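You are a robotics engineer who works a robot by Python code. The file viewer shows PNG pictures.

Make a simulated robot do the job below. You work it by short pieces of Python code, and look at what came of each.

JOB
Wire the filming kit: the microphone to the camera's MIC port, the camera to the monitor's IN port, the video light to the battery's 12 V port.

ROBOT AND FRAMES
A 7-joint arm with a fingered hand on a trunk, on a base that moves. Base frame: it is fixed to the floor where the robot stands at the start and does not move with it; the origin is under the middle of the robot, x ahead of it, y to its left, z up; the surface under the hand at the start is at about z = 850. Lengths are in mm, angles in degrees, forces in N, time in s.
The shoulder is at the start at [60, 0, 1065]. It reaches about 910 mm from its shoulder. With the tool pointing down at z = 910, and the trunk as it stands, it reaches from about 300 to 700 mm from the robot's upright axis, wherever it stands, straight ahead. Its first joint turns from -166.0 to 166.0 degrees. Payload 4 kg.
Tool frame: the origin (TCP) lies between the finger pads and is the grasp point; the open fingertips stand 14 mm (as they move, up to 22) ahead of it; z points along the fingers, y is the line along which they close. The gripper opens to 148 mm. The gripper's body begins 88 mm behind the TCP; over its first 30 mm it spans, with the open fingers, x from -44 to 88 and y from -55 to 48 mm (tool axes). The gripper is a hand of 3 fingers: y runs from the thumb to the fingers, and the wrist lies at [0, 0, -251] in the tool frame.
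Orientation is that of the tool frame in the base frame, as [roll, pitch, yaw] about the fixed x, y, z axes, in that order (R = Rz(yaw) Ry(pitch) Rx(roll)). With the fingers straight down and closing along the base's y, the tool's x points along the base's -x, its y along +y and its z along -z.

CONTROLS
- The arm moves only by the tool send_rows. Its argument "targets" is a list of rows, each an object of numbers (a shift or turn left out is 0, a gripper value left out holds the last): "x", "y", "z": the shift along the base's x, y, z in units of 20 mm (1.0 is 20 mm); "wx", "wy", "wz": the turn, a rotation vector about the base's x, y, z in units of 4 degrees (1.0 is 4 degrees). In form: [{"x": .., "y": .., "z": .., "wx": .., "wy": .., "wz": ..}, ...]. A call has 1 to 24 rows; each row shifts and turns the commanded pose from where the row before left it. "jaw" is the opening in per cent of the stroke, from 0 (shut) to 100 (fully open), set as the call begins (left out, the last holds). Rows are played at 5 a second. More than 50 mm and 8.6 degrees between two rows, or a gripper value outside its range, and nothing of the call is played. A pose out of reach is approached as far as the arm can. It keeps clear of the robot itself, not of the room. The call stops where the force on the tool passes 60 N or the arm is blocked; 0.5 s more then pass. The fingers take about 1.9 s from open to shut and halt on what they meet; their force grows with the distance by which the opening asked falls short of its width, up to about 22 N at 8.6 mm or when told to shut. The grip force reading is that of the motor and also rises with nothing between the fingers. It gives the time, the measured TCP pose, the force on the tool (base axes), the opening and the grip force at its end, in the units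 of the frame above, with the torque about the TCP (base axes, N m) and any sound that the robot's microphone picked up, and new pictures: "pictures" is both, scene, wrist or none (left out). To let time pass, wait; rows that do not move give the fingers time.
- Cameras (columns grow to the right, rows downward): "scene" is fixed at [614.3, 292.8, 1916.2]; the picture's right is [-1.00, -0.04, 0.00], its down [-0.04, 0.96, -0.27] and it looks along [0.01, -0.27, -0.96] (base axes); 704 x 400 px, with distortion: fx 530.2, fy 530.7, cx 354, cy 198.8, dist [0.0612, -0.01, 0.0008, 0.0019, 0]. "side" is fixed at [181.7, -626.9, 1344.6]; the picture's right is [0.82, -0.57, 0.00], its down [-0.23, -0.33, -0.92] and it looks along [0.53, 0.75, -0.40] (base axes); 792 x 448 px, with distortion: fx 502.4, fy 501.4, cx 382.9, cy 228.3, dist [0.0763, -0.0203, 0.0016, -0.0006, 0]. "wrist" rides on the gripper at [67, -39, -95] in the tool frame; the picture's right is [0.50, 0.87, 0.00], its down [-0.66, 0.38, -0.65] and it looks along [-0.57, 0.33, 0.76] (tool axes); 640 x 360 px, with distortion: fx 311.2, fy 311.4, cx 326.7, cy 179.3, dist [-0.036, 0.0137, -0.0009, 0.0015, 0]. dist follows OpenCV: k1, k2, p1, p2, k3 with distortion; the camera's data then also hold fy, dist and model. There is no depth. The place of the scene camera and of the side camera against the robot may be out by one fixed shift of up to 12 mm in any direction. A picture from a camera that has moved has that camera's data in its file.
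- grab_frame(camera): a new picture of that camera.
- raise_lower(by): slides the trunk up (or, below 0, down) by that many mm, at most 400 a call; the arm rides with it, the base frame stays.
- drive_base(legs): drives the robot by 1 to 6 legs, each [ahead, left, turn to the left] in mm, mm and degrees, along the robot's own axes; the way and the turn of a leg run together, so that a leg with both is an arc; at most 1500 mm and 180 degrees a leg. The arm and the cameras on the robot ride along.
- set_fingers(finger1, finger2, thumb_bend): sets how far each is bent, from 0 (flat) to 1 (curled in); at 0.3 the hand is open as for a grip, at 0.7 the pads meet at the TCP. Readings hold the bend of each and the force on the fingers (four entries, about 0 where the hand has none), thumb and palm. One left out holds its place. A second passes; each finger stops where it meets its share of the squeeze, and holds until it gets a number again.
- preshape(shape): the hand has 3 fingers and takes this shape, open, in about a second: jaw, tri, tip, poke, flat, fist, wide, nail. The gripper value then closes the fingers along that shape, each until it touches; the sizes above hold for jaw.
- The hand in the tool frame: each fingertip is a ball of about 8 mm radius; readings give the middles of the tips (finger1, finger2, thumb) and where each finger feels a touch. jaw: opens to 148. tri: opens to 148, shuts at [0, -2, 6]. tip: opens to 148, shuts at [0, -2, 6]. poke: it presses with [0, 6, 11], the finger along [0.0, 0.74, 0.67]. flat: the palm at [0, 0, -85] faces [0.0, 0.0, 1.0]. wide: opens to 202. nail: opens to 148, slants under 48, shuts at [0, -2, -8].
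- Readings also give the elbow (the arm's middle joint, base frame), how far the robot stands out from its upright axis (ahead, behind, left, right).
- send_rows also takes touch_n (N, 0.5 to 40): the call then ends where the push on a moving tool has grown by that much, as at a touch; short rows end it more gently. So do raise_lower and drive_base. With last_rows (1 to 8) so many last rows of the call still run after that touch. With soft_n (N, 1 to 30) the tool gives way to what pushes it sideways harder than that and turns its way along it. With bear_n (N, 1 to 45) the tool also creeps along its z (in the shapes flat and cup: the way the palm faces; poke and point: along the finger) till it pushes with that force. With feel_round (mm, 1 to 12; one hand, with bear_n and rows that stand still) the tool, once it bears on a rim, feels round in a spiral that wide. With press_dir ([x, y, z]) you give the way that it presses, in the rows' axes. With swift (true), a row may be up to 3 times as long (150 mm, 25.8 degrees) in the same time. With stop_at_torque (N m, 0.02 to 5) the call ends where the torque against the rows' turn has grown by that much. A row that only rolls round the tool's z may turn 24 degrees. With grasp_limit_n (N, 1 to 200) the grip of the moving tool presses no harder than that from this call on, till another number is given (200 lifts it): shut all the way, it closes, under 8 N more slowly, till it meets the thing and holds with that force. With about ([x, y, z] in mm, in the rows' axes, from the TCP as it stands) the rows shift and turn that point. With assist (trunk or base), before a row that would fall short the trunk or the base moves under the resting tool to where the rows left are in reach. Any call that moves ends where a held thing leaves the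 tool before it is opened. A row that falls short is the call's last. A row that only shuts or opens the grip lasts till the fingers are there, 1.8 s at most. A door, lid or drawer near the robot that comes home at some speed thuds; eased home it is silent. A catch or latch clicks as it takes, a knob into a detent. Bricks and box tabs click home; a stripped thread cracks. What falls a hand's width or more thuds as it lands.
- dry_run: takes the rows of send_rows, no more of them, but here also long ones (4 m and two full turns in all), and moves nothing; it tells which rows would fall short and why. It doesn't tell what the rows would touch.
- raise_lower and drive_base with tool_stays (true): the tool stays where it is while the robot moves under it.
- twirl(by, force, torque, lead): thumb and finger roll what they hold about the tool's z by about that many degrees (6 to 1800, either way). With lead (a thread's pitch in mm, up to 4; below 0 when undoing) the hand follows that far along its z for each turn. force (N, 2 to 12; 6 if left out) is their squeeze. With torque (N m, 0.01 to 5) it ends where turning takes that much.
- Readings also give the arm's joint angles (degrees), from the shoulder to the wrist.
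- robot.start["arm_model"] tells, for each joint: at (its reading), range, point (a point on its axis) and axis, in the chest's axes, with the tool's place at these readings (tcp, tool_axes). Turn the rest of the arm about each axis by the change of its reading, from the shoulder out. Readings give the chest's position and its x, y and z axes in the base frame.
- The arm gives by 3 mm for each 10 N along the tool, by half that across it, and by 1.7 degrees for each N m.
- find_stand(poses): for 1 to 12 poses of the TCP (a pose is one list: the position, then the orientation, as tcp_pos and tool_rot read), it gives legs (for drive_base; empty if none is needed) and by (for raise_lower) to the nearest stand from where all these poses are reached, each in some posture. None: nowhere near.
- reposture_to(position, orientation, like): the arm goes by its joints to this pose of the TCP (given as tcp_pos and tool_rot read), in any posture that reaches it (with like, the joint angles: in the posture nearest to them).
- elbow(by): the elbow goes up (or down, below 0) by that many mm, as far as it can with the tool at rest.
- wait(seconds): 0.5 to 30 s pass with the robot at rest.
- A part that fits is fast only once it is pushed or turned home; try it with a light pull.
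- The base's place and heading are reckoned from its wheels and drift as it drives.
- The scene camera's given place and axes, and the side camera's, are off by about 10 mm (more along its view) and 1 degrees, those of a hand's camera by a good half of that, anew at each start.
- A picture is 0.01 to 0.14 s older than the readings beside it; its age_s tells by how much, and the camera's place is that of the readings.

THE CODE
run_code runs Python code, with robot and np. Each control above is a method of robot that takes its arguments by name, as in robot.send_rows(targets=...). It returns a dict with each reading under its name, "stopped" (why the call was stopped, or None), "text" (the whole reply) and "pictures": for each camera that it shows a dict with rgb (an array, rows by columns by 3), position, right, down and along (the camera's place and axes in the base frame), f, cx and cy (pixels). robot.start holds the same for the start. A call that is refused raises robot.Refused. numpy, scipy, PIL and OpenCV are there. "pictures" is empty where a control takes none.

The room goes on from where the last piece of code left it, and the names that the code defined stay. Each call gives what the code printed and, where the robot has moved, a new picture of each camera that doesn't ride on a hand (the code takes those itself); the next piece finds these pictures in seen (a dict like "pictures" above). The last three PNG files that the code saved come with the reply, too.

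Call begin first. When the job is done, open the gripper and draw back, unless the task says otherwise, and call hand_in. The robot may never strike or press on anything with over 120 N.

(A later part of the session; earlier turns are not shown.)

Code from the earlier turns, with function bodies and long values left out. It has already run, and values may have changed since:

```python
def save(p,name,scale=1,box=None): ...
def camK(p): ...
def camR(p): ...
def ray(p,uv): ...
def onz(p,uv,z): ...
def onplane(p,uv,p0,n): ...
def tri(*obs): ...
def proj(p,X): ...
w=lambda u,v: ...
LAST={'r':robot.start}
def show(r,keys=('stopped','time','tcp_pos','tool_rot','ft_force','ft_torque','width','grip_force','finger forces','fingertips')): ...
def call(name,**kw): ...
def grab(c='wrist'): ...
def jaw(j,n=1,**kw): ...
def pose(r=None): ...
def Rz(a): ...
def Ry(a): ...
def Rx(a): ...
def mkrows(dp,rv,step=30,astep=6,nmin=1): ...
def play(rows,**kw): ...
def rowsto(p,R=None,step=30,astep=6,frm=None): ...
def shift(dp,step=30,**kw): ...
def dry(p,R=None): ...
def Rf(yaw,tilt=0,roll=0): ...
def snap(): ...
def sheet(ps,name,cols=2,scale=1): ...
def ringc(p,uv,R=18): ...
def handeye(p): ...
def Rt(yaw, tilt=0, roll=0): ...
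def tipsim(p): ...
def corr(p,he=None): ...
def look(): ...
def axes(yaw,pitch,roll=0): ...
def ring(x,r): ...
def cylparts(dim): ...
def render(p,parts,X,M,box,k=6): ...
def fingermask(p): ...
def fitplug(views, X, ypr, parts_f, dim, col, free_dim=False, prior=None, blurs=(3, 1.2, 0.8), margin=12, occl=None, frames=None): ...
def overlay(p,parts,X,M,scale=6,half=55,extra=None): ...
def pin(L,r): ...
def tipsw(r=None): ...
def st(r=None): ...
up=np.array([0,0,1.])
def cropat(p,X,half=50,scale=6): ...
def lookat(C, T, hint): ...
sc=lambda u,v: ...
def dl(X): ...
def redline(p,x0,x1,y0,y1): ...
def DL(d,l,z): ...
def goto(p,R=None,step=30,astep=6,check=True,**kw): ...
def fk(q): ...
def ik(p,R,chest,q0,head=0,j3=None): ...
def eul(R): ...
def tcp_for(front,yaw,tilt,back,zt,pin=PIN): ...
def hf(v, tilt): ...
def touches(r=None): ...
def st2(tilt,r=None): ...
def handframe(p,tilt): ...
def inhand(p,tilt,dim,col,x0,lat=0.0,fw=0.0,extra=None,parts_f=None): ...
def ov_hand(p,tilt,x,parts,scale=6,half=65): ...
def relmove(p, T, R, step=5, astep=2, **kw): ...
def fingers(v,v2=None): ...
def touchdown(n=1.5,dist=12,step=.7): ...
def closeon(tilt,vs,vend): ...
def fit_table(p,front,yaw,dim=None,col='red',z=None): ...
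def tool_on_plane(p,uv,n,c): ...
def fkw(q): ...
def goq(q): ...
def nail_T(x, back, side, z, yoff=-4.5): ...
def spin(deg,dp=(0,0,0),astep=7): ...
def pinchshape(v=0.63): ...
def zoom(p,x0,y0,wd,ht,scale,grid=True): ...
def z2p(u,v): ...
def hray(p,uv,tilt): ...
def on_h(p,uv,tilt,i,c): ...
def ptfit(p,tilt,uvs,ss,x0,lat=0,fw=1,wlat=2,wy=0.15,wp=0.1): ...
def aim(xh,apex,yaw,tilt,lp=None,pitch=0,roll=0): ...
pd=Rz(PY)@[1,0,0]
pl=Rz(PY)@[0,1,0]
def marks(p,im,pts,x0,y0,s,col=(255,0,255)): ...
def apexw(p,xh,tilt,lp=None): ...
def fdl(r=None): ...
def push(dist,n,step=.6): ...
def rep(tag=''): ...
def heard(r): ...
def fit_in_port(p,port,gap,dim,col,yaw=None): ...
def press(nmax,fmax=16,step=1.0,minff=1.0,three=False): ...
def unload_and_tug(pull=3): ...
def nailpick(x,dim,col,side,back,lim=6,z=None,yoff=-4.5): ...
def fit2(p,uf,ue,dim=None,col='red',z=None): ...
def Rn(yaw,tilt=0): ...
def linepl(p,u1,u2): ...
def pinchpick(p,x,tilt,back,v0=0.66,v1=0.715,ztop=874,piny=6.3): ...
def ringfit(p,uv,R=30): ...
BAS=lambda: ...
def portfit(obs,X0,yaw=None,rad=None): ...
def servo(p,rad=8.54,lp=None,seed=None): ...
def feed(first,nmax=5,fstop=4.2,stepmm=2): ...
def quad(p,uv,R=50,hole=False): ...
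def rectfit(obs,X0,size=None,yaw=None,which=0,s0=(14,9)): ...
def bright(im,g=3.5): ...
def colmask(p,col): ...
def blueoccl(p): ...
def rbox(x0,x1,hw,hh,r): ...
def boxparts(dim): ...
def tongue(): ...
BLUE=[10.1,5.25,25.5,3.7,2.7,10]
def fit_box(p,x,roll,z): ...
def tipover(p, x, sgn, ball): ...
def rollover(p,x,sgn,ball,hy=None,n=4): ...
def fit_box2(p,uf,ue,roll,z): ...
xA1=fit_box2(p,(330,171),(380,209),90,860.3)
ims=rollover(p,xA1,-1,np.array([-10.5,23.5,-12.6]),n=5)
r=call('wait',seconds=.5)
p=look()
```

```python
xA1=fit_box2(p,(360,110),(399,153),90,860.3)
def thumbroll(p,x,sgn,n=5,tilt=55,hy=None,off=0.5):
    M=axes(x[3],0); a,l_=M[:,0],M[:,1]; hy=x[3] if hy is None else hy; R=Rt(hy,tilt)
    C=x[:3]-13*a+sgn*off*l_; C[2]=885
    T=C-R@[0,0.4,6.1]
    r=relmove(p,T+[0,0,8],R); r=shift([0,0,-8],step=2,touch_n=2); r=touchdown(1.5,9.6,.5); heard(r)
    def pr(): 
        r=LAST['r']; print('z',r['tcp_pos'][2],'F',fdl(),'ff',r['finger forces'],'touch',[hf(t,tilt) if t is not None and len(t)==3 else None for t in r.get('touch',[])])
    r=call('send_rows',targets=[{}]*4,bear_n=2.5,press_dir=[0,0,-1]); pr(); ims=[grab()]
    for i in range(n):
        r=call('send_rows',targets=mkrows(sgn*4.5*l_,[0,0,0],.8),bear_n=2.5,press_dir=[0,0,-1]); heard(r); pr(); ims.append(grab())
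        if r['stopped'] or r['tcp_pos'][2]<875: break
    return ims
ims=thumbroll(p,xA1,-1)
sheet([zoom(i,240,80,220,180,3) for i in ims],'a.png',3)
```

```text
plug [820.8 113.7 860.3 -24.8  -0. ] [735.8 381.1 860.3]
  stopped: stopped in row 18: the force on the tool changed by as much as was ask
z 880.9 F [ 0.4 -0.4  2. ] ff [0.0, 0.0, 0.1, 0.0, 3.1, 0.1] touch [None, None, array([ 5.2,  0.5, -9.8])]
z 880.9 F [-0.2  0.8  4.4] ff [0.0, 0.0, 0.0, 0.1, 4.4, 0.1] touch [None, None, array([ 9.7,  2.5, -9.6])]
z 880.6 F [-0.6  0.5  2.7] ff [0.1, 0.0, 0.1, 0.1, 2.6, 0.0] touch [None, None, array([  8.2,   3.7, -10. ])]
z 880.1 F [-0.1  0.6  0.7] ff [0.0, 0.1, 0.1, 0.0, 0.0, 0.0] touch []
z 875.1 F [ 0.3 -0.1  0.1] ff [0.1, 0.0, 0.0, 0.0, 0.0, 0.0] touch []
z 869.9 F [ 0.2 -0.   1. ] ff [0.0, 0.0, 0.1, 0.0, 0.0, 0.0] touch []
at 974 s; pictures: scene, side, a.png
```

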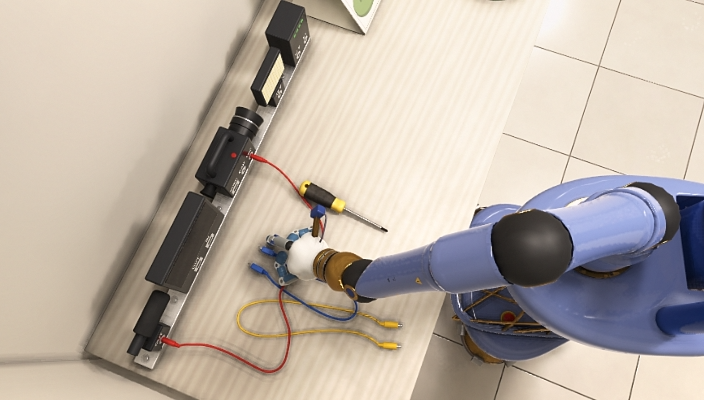

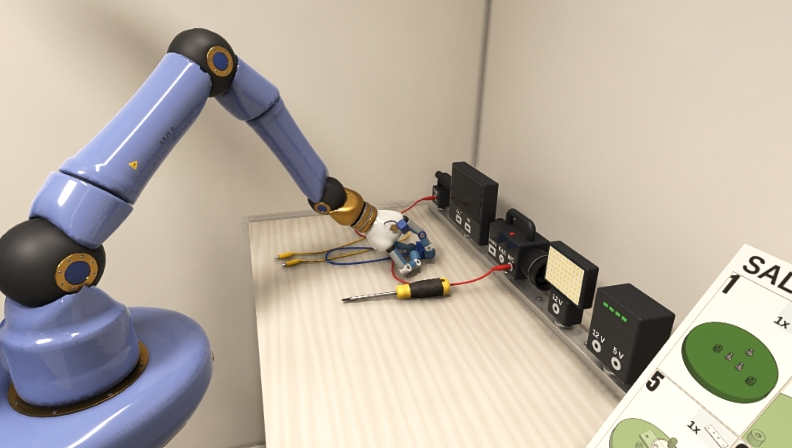

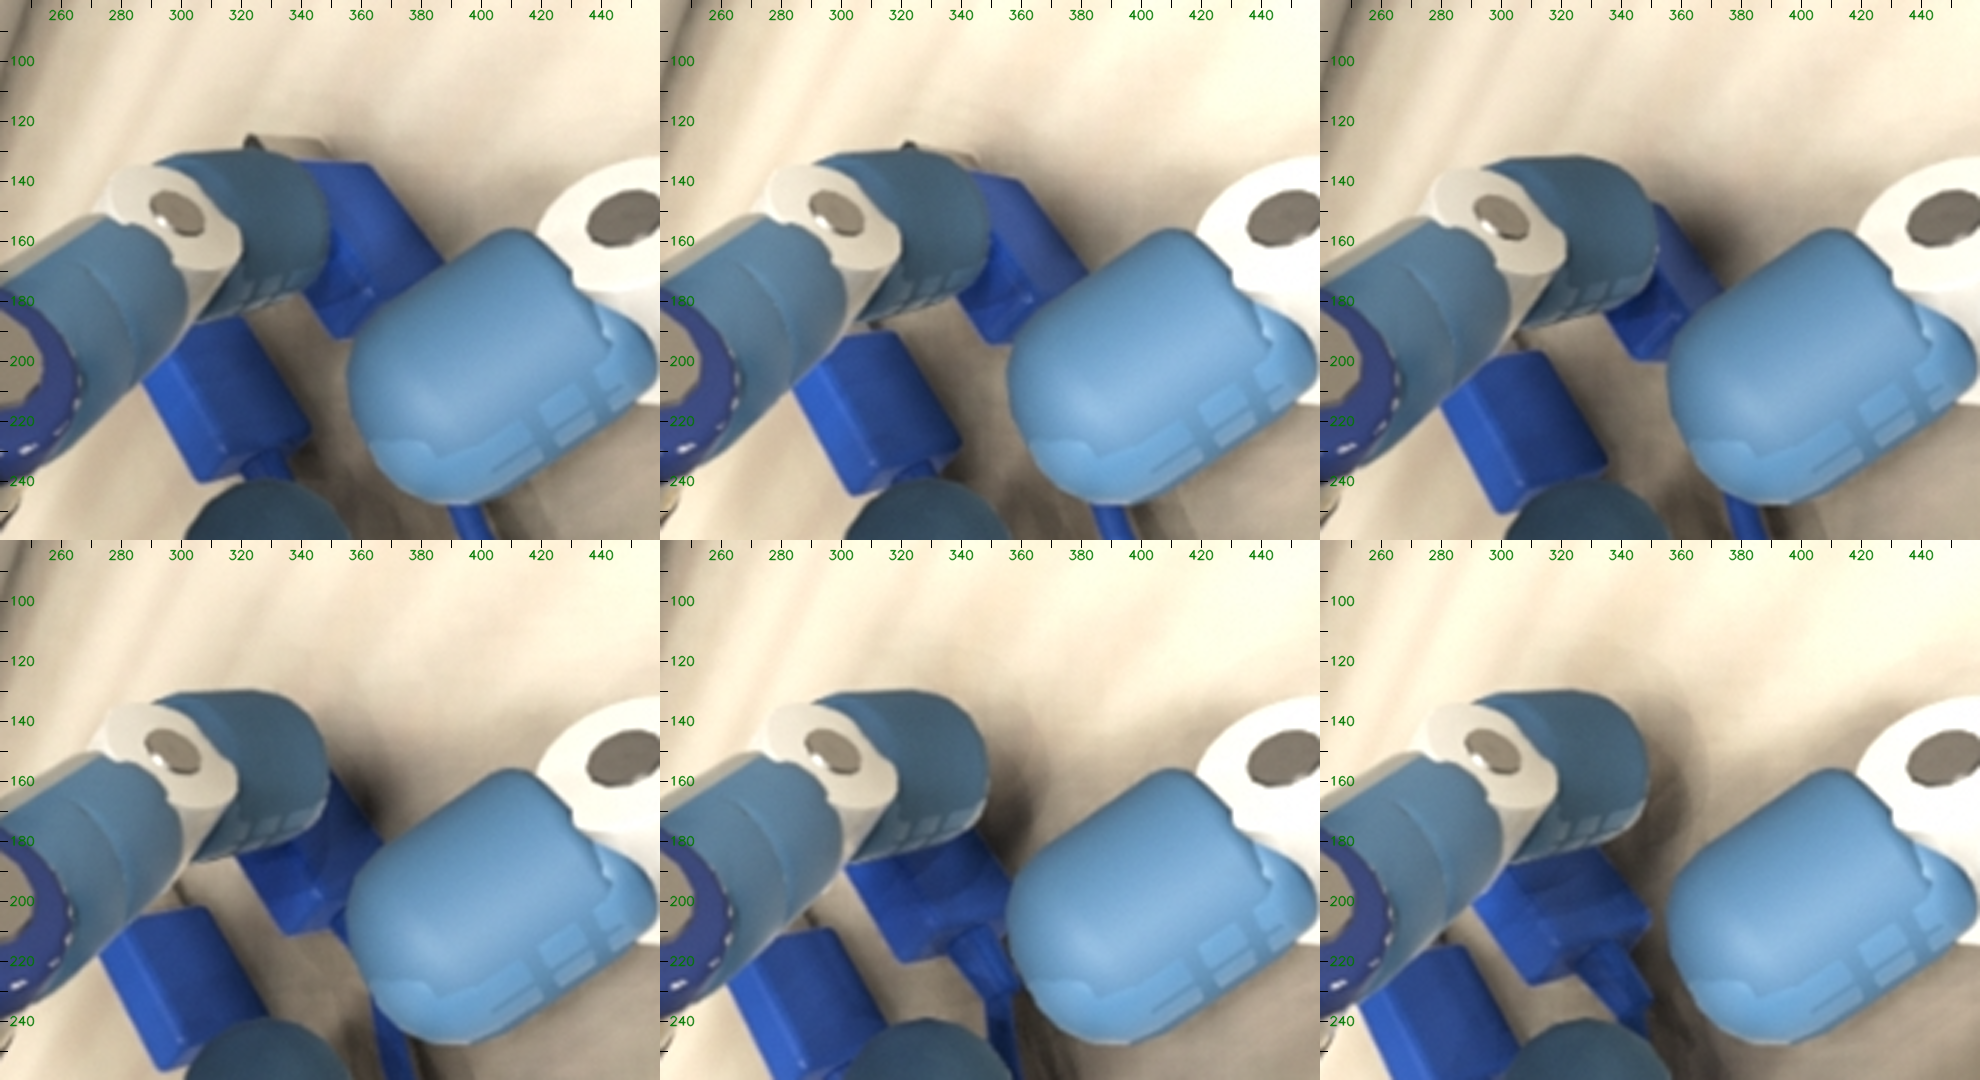

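```python
r=shift(42*up,step=6); r=goto(DL(693,390,915),Rt(-27,55),step=10); r=call('wait',seconds=.5); p=look(); save(zoom(p,260,40,220,180,5),'a.png')
xA1=fit_box(p,xA1,90,860.3); print(xA1); save(overlay(p,boxparts(BLUE)+tongue(),xA1[:3],axes(xA1[3],xA1[4],90),5,80),'b.png')
```

```text
[822.5 114.6 860.3 -21.1   0.2]
at 978 s; pictures: scene, side, a.png, b.png
```

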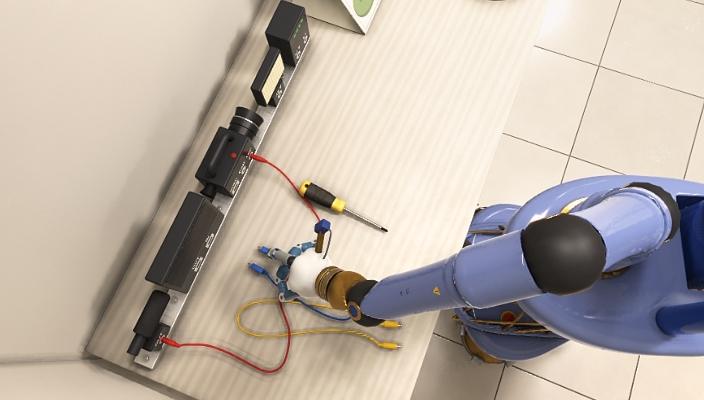

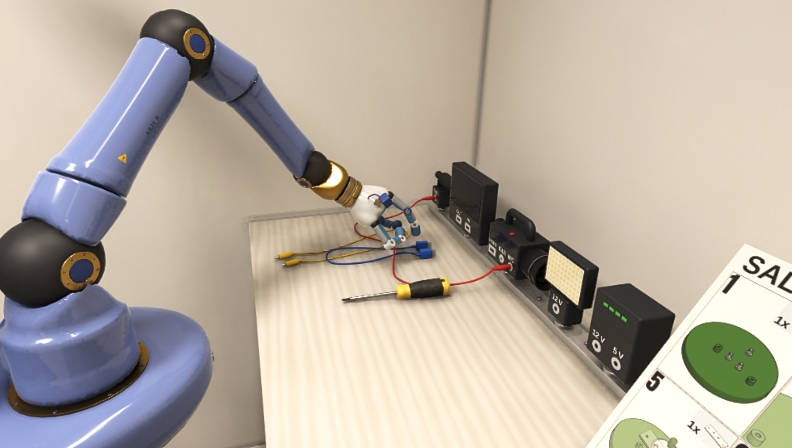

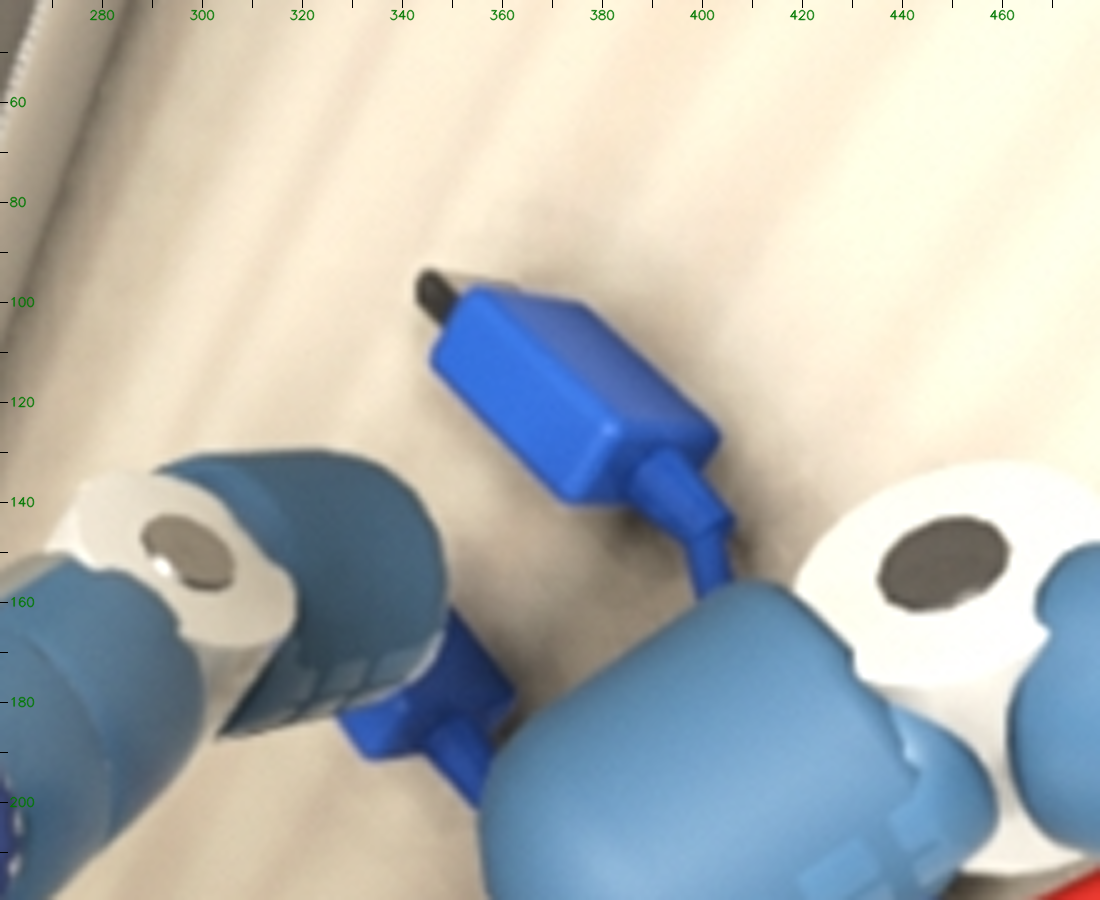

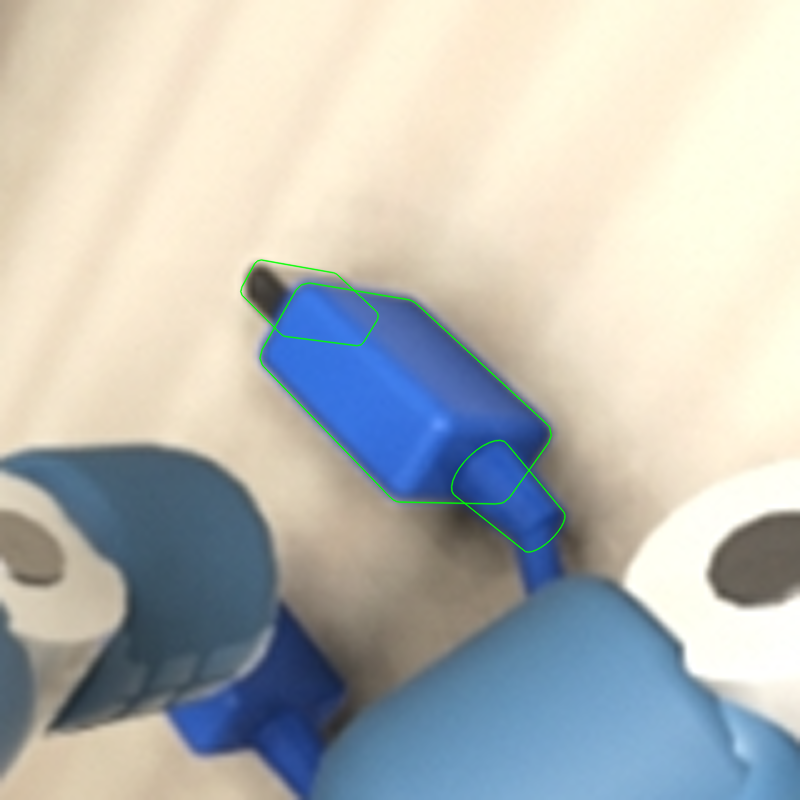

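```python
def thumbroll(p,x,sgn,tilt=55,hy=None,off=-1):
    M=axes(x[3],0); a,l_=M[:,0],M[:,1]; hy=x[3] if hy is None else hy; R=Rt(hy,tilt)
    C=x[:3]-14*a+sgn*off*l_; C[2]=883
    T=C-R@[0,0.4,6.1]
    r=relmove(p,T+[0,0,8],R); r=shift([0,0,-8],step=2,touch_n=2); r=touchdown(1.5,9.6,.5); heard(r)
    def pr(): 
        r=LAST['r']; print('z',r['tcp_pos'][2],'F',fdl(),'ff',r['finger forces'],'touch',[hf(t,tilt) if t is not None and len(t)==3 else None for t in r.get('touch',[])])
    pr(); ims=[grab()]
    rows=sum([mkrows(sgn*dy*l_+dz*up,[0,0,0],20) for dy,dz in [(7,-.3),(7,-.2),(5,-2.5),(2,-3)]],[])
    r=call('send_rows',targets=rows); heard(r); pr(); ims.append(grab())
    r=shift([0,0,20],step=4); r=shift(-22*a-sgn*20*l_+12*up,step=8); r=call('wait',seconds=.5); q=look(); ims.append(q)
    sheet([zoom(i,240,60,220,200,3) for i in ims],'a.png',3); return q
p=thumbroll(p,xA1,-1,hy=-25)
```

```text
stopped: stopped in row 16: the force on the tool changed by as much as was ask
z 881.1 F [0.2 0.1 2.6] ff [0.1, 0.0, 0.0, 0.1, 2.2, 0.1] touch [None, None, array([ 6. ,  0.2, -9.8])]
z 874.9 F [ 0.8 -0.5 -0.3] ff [0.0, 0.1, 0.0, 0.0, 0.1, 0.0] touch []
at 989 s; pictures: scene, side, a.png
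```

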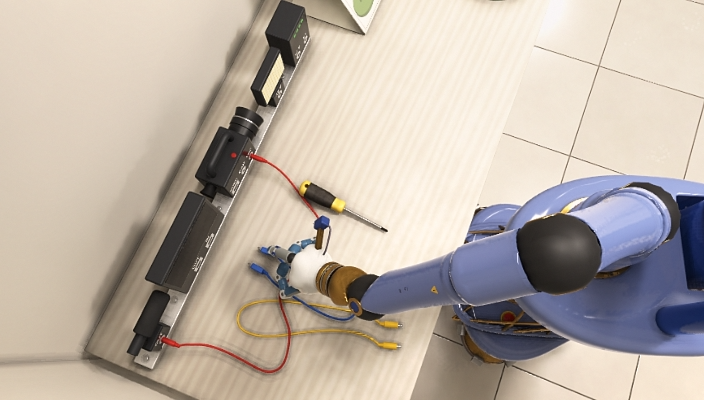

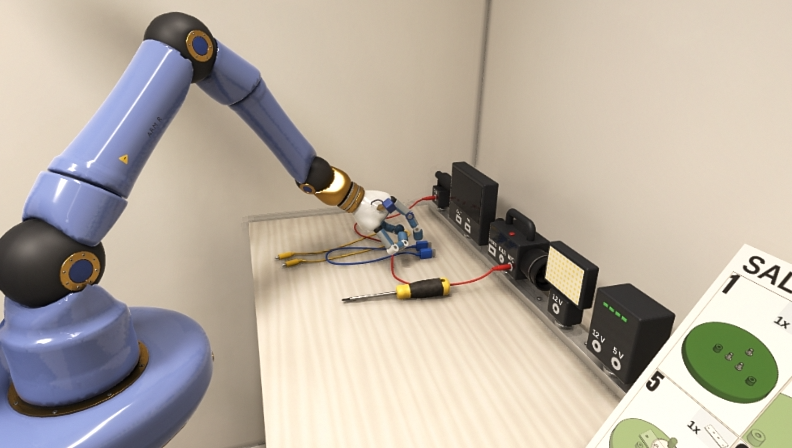

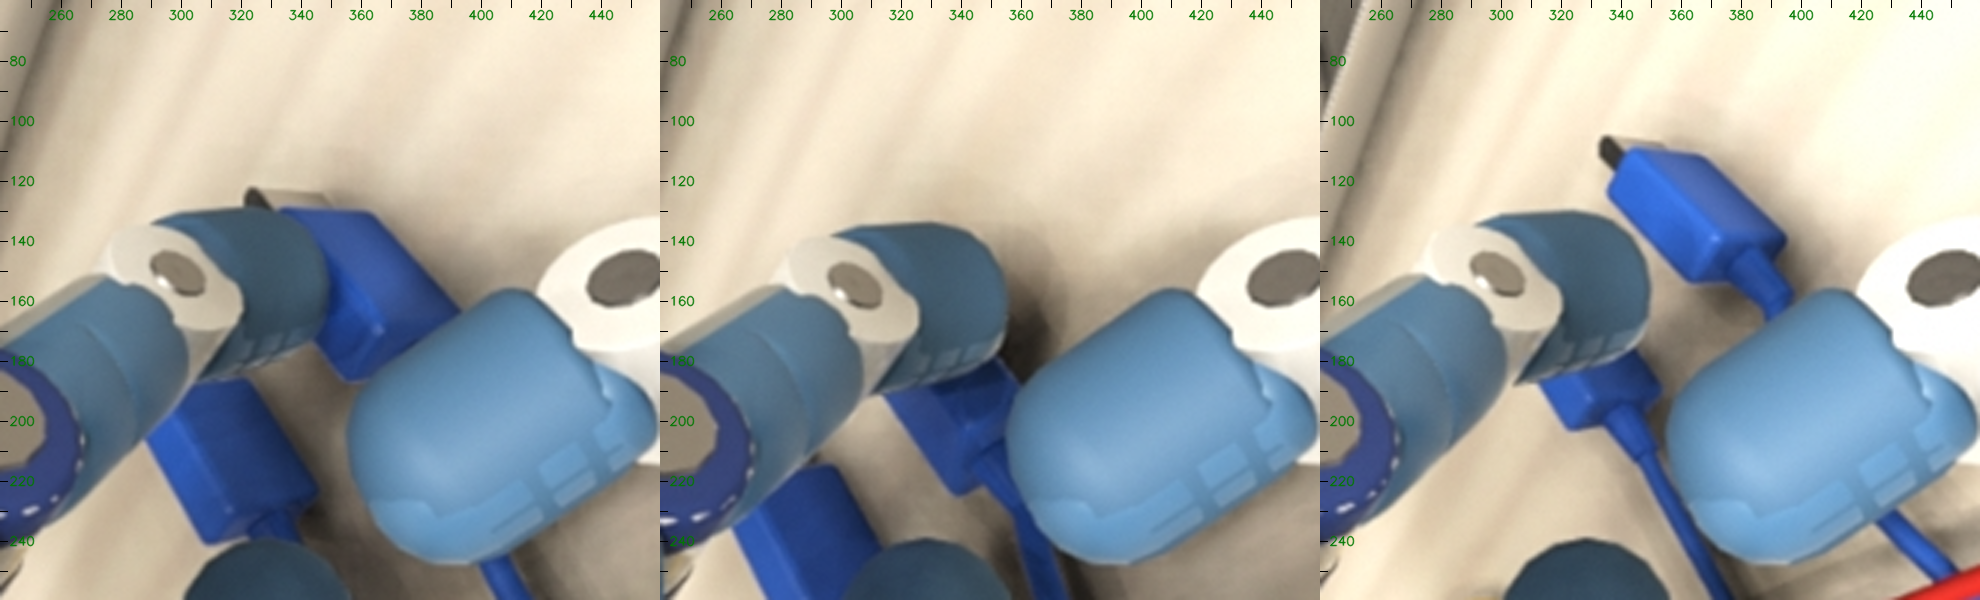

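```python
r=goto(DL(680,380,975),Rt(-22,45),step=12,astep=3)
r=call('preshape',shape='tip'); r=call('send_rows',targets=[{}],grasp_limit_n=10); r=call('wait',seconds=1.5)
r=call('set_fingers',finger1=0.58,finger2=0.58,thumb_bend=0.735); r=call('wait',seconds=2); TILT=45
print(r['fingertips'],r['bend'],[hf(t,45) for t in r['fingertips']],r['joint angles'])
r=goto(DL(700,390,922),Rt(-22,45),step=10); r=call('wait',seconds=.5); p=look(); save(p,'a.png',2)
xA1=fit_box(p,xA1,90,860.3); print(xA1,dl(xA1[:3])); save(overlay(p,boxparts(BLUE)+tongue(),xA1[:3],axes(xA1[3],xA1[4],90),5,80),'b.png')
```

```text
[[29.7, 17.1, 7.1], [-30.0, 17.3, 6.4], [0.3, -3.1, 3.1]] [0.55, 0.55, 0.73] [array([ -7.1, -29.7, -17.1]), array([ -7.7,  30. , -16.8]), array([ 4.4, -0.3,  0. ])] [-19.2, 27.6, -3.0, 102.9, -66.4, 27.4, -86.0]
[823.3 114.5 860.3 -19.8   0. ] [737.8 382.8 860.3]
at 999 s; pictures: scene, side, a.png, b.png
```

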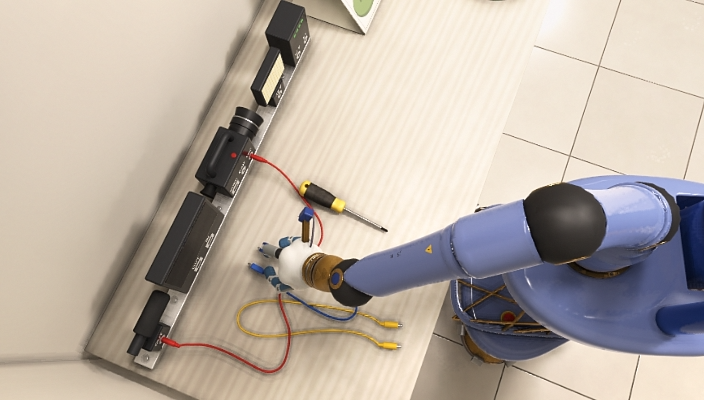

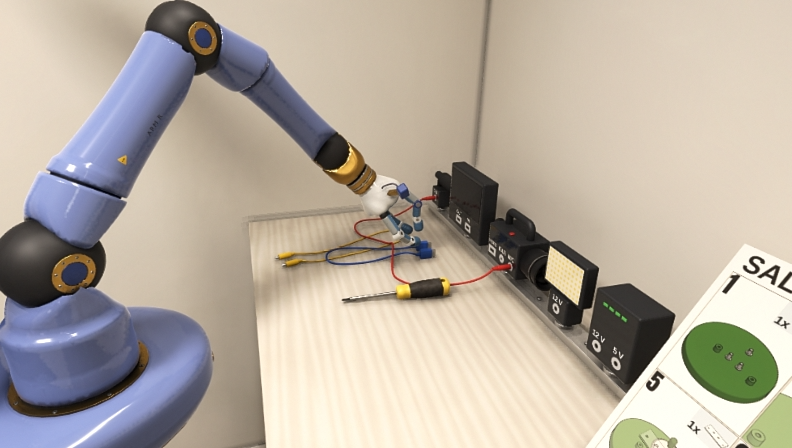

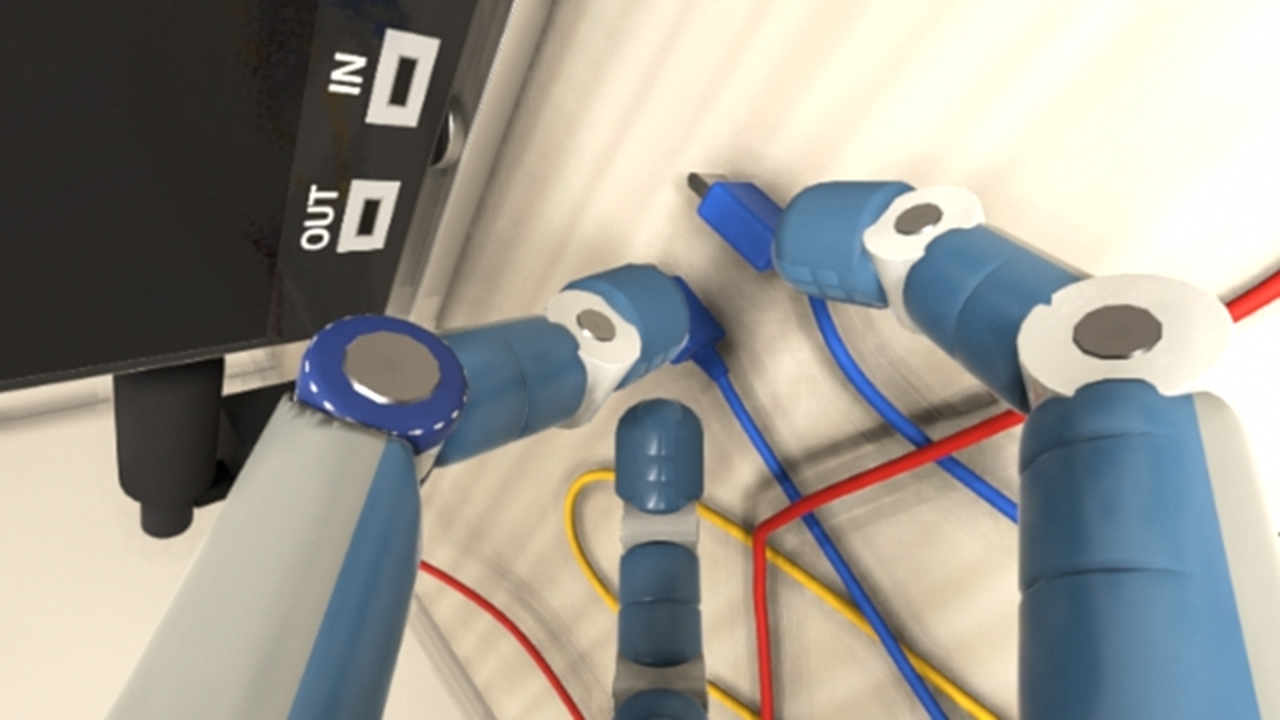

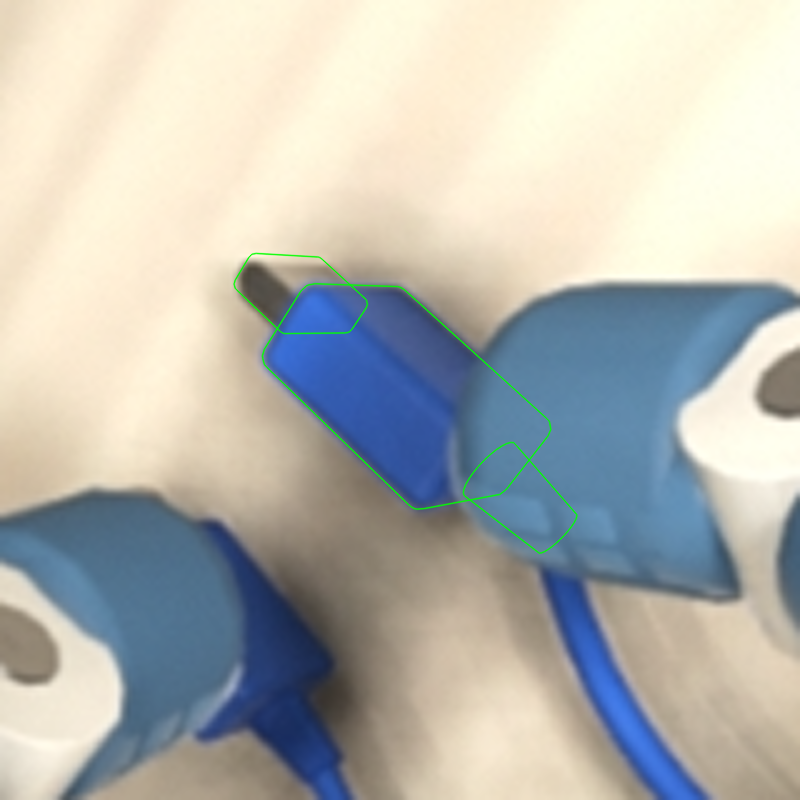

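```python
r=shift([0,0,50],step=12)
r=call('preshape',shape='poke'); r=call('wait',seconds=2); print(r['fingertips'],r['bend'])
r=call('send_rows',targets=[{}],grasp_limit_n=200)
r=fingers(0.55); print(r['fingertips'],r['bend'],r['finger forces']); r=call('wait',seconds=2); print(r['fingertips'],r['bend'],r['finger forces'])
r=fingers(0.62); r=call('wait',seconds=1); print(r['fingertips'],r['bend'],r['finger forces']); print([hf(t,45) for t in r['fingertips']])
save(look(),'a.png',2); save(grab('side'),'b.png',8,(360,160,470,240))
```

```text
[[16.6, 8.9, -32.6], [-15.8, 8.7, -31.8], [0.5, 0.4, 5.7]] [0.78, 0.78, 0.89]
[[12.3, 7.7, -19.9], [-12.0, 6.3, -19.2], [0.5, 0.4, 5.7]] [0.76, 0.76, 0.89] [0.0, 0.0, 0.0, 0.1, 0.0, 0.0]
[[30.2, 17.4, 4.8], [-29.9, 17.8, 4.8], [0.5, 0.4, 5.7]] [0.56, 0.56, 0.7] [0.1, 0.0, 0.0, 0.0, 0.0, 0.1]
[[20.3, 10.8, 6.2], [-19.8, 12.2, 5.9], [0.5, 0.4, 5.7]] [0.62, 0.62, 0.7] [0.0, 0.0, 0.1, 0.1, 0.0, 0.0]
[array([ -3.3, -20.3, -12. ]), array([ -4.5,  19.8, -12.8]), array([ 3.7, -0.5, -4.3])]
at 1010 s; pictures: scene, side, a.png, b.png
```

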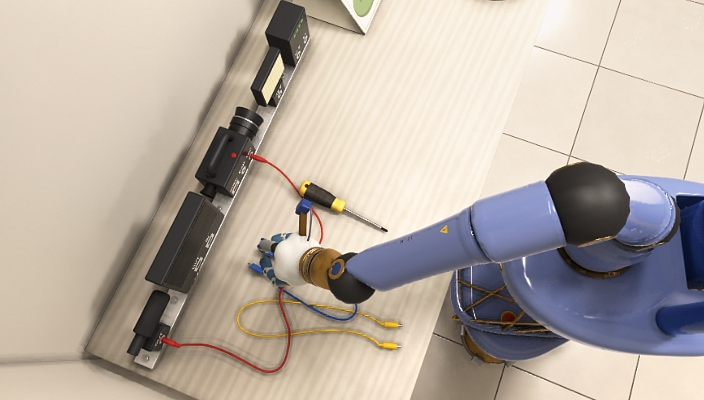

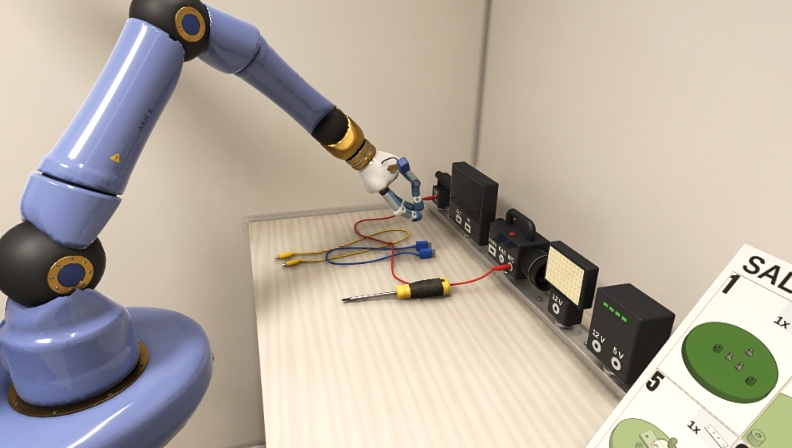

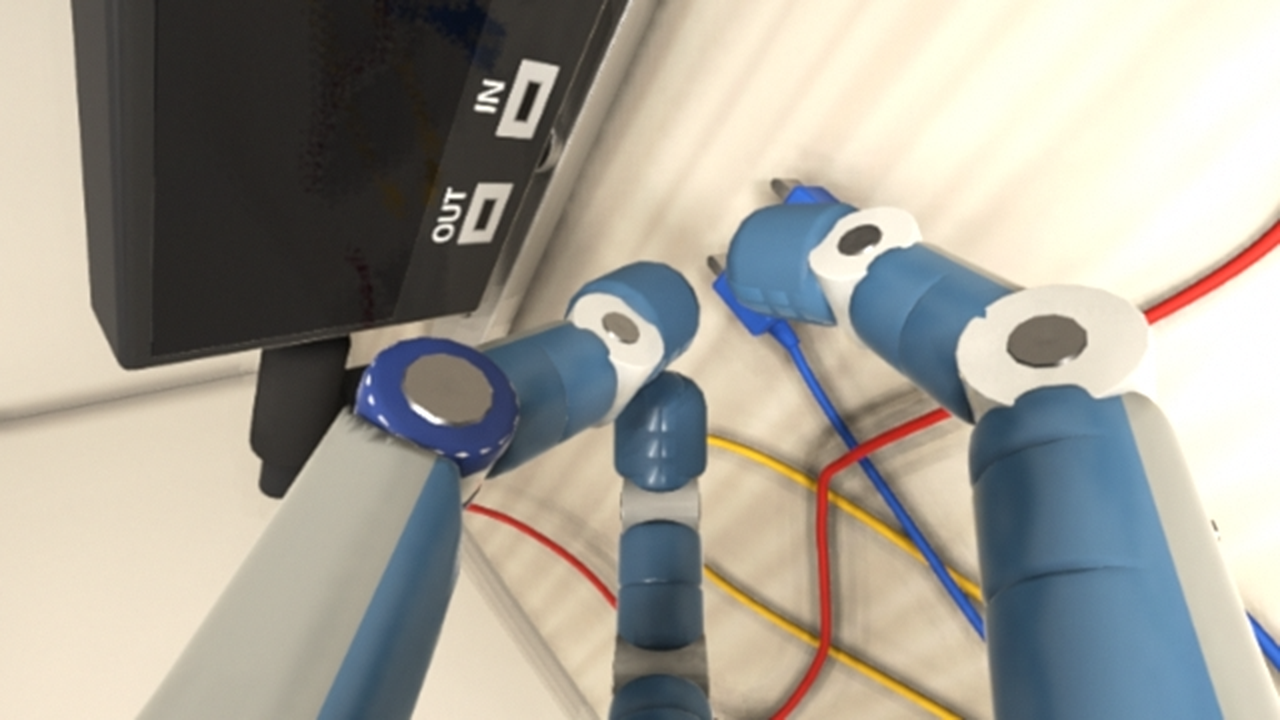

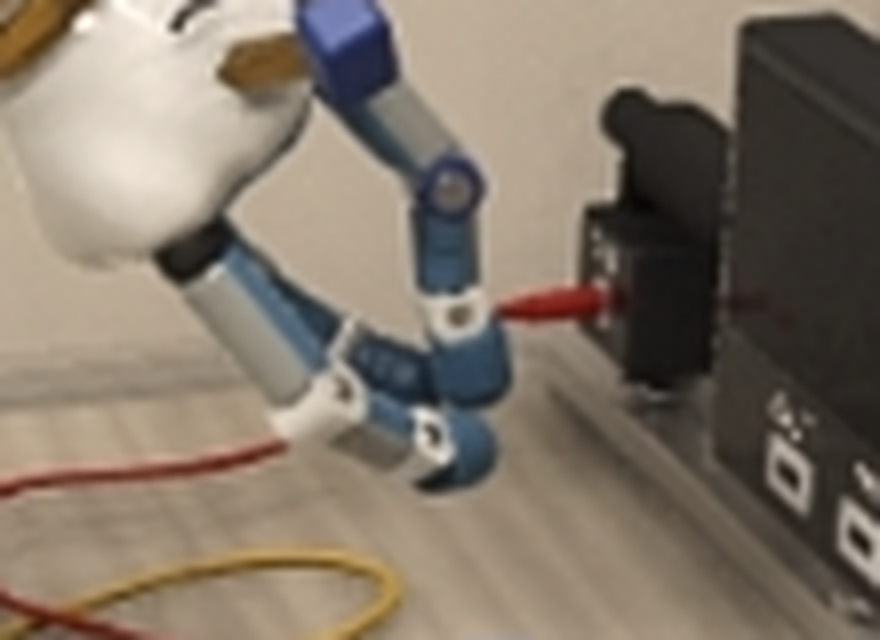

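```python
def pr3(tag=''):
    r=LAST['r']; print(tag,'z',r['tcp_pos'][2],'F',fdl(),'ff',np.array(r['finger forces'])[[0,1,4]],'tips',*[hf(t,TILT) for t in r['fingertips']],'touch',*[hf(t,TILT) if t is not None and len(t)==3 else None for t in r.get('touch',[])],(r['stopped'] or '')[:45])
r=call('send_rows',targets=[{}],grasp_limit_n=10); r=fingers(0.64); pr3()
R=Rt(-20,45); T=xA1[:3]-17*axes(xA1[3],0)[:,0]; T[2]=900
r=goto(T,R,step=12); r=call('wait',seconds=.5); p=look(); xA1=fit_box(p,xA1,90,860.3); print(xA1)
ims=[zoom(p,240,60,220,200,3)]
T=xA1[:3]-17*axes(xA1[3],0)[:,0]; T[2]=886
r=relmove(p,T,R,3,touch_n=2); r=touchdown(1.2,8,.5); pr3(); r=shift([0,0,1.5]); ims.append(zoom(grab(),240,60,220,200,3))
r=fingers(0.715); pr3(); r=shift([0,0,5],step=1.5); pr3(); ims.append(zoom(grab(),240,60,220,200,3))
sheet(ims,'a.png',3)
```

```text
z 972.3 F [ 0.1  0.  -0. ] ff [0.  0.  0.1] tips [ -2.6 -16.8 -11.4] [ -2.6  16.7 -11.8] [ 3.7 -0.5 -4.3] touch 
[821.3 115.1 860.4 -19.   -0.7]
 z 880.8 F [ 0.4 -0.4  1.2] ff [0.1 0.  1.3] tips [ -2.6 -16.8 -11.4] [ -2.6  16.7 -11.8] [ 3.7 -0.5 -4.3] touch None None [  4.3   0.2 -10.7] stopped in row 10: the force on the tool chan
 z 882.9 F [0.1 0.1 0.1] ff [0.1 2.6 0. ] tips [  0.3 -12.6  -9.8] [ 1.6 11.4 -9.3] [ 5.5  0.9 -3.4] touch None [ 2.   6.1 -9.1] None 
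 z 887.8 F [-0.4 -0.7  0. ] ff [0.1 0.1 0. ] tips [  1.4 -10.   -8.6] [ 1.6  9.7 -8.4] [ 5.9 -0.  -3.4] touch
at 1020 s; pictures: scene, side, a.png
```

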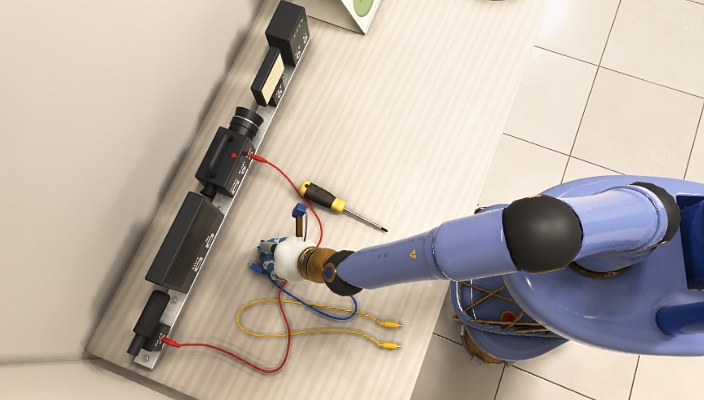

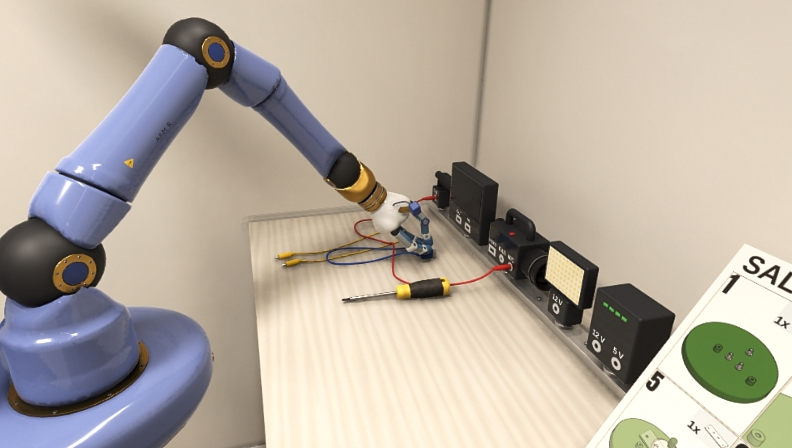

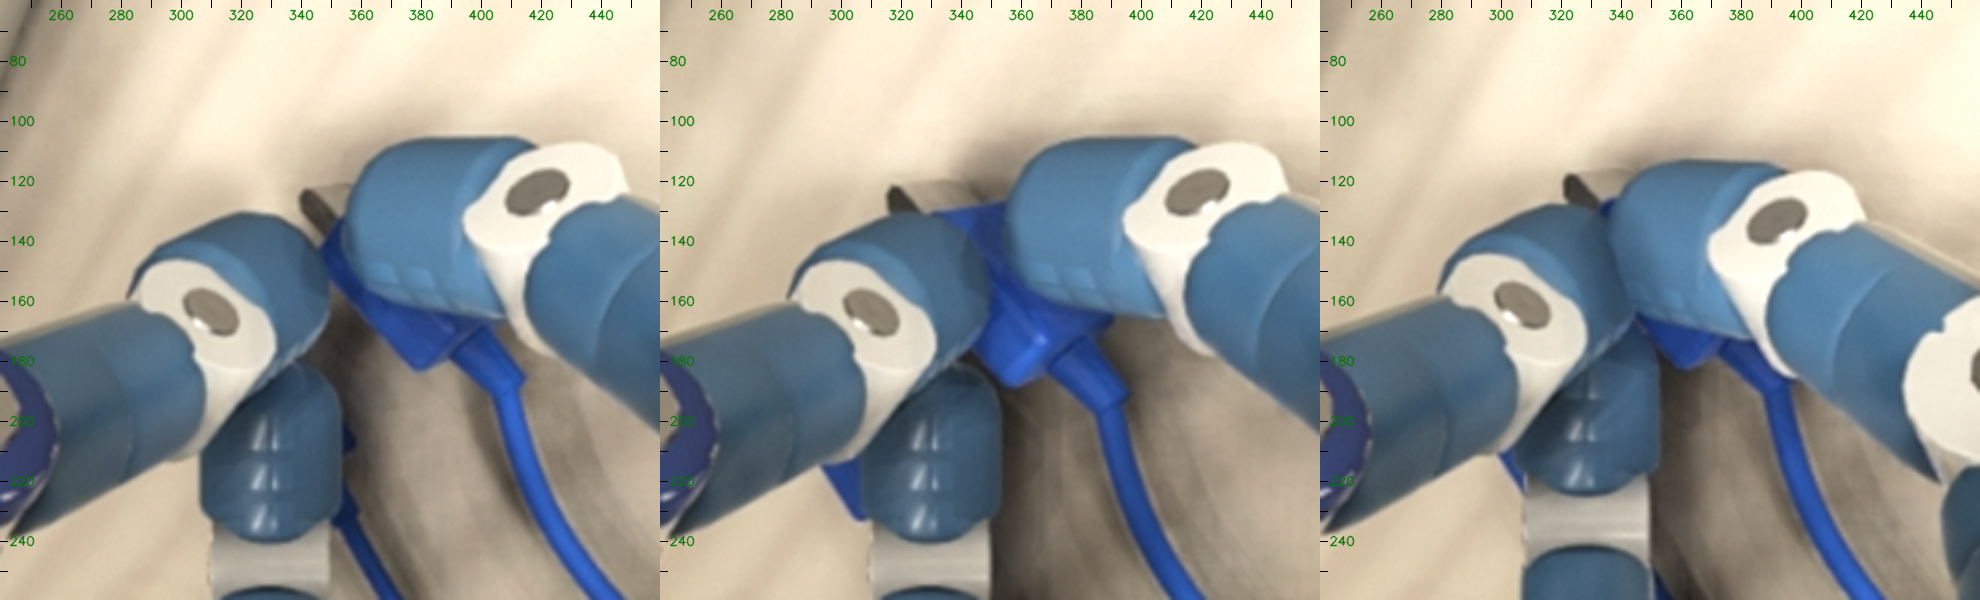

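```python
r=fingers(0.64); r=call('wait',seconds=.5); pr3()
r=shift(-3*pd,step=2); r=touchdown(1.0,9,.5); pr3(); r=shift([0,0,1.2]); ims=[zoom(grab(),240,60,220,200,3)]
r=shift(-26*pl+2*pd,step=2); pr3(); ims.append(zoom(grab(),240,60,220,200,3))
r=shift(-22*pl+1*pd,step=2); pr3(); r=shift(6*pl,step=2); r=shift([0,0,20],step=4); r=shift(-16*pd+6*pl+10*up,step=6); r=call('wait',seconds=.5)
p=look(); ims.append(zoom(p,240,60,220,200,3)); sheet(ims,'a.png',3); save(p,'b.png',2)
```

```text
z 887.8 F [ 0.   0.2 -0.1] ff [0.1 0.  0.1] tips [ -3.2 -17.4 -11.2] [ -2.9  15.4 -11.2] [ 4.7 -0.2 -4.9] touch 
 z 881.3 F [0.2 0.4 0.1] ff [0.1 0.1 1.4] tips [ -3.2 -17.4 -11.2] [ -2.9  15.4 -11.2] [ 4.7 -0.2 -4.9] touch None None [  5.1   0.4 -10.5] stopped in row 14: the force on the tool chan
 z 882.9 F [ 0.8 -0.6  0.6] ff [0.  0.4 0. ] tips [ -3.2 -17.4 -11.2] [ -2.9  15.4 -11.2] [ 4.7 -0.2 -4.9] touch None [  2.5  11.8 -20.6] None 
 z 882.8 F [-0.6 -0.8 -0.1] ff [0.  0.1 0.1] tips [ -3.2 -17.4 -11.2] [ -2.6  16.1 -11.5] [ 4.7 -0.2 -4.9] touch
at 1036 s; pictures: scene, side, a.png, b.png
```

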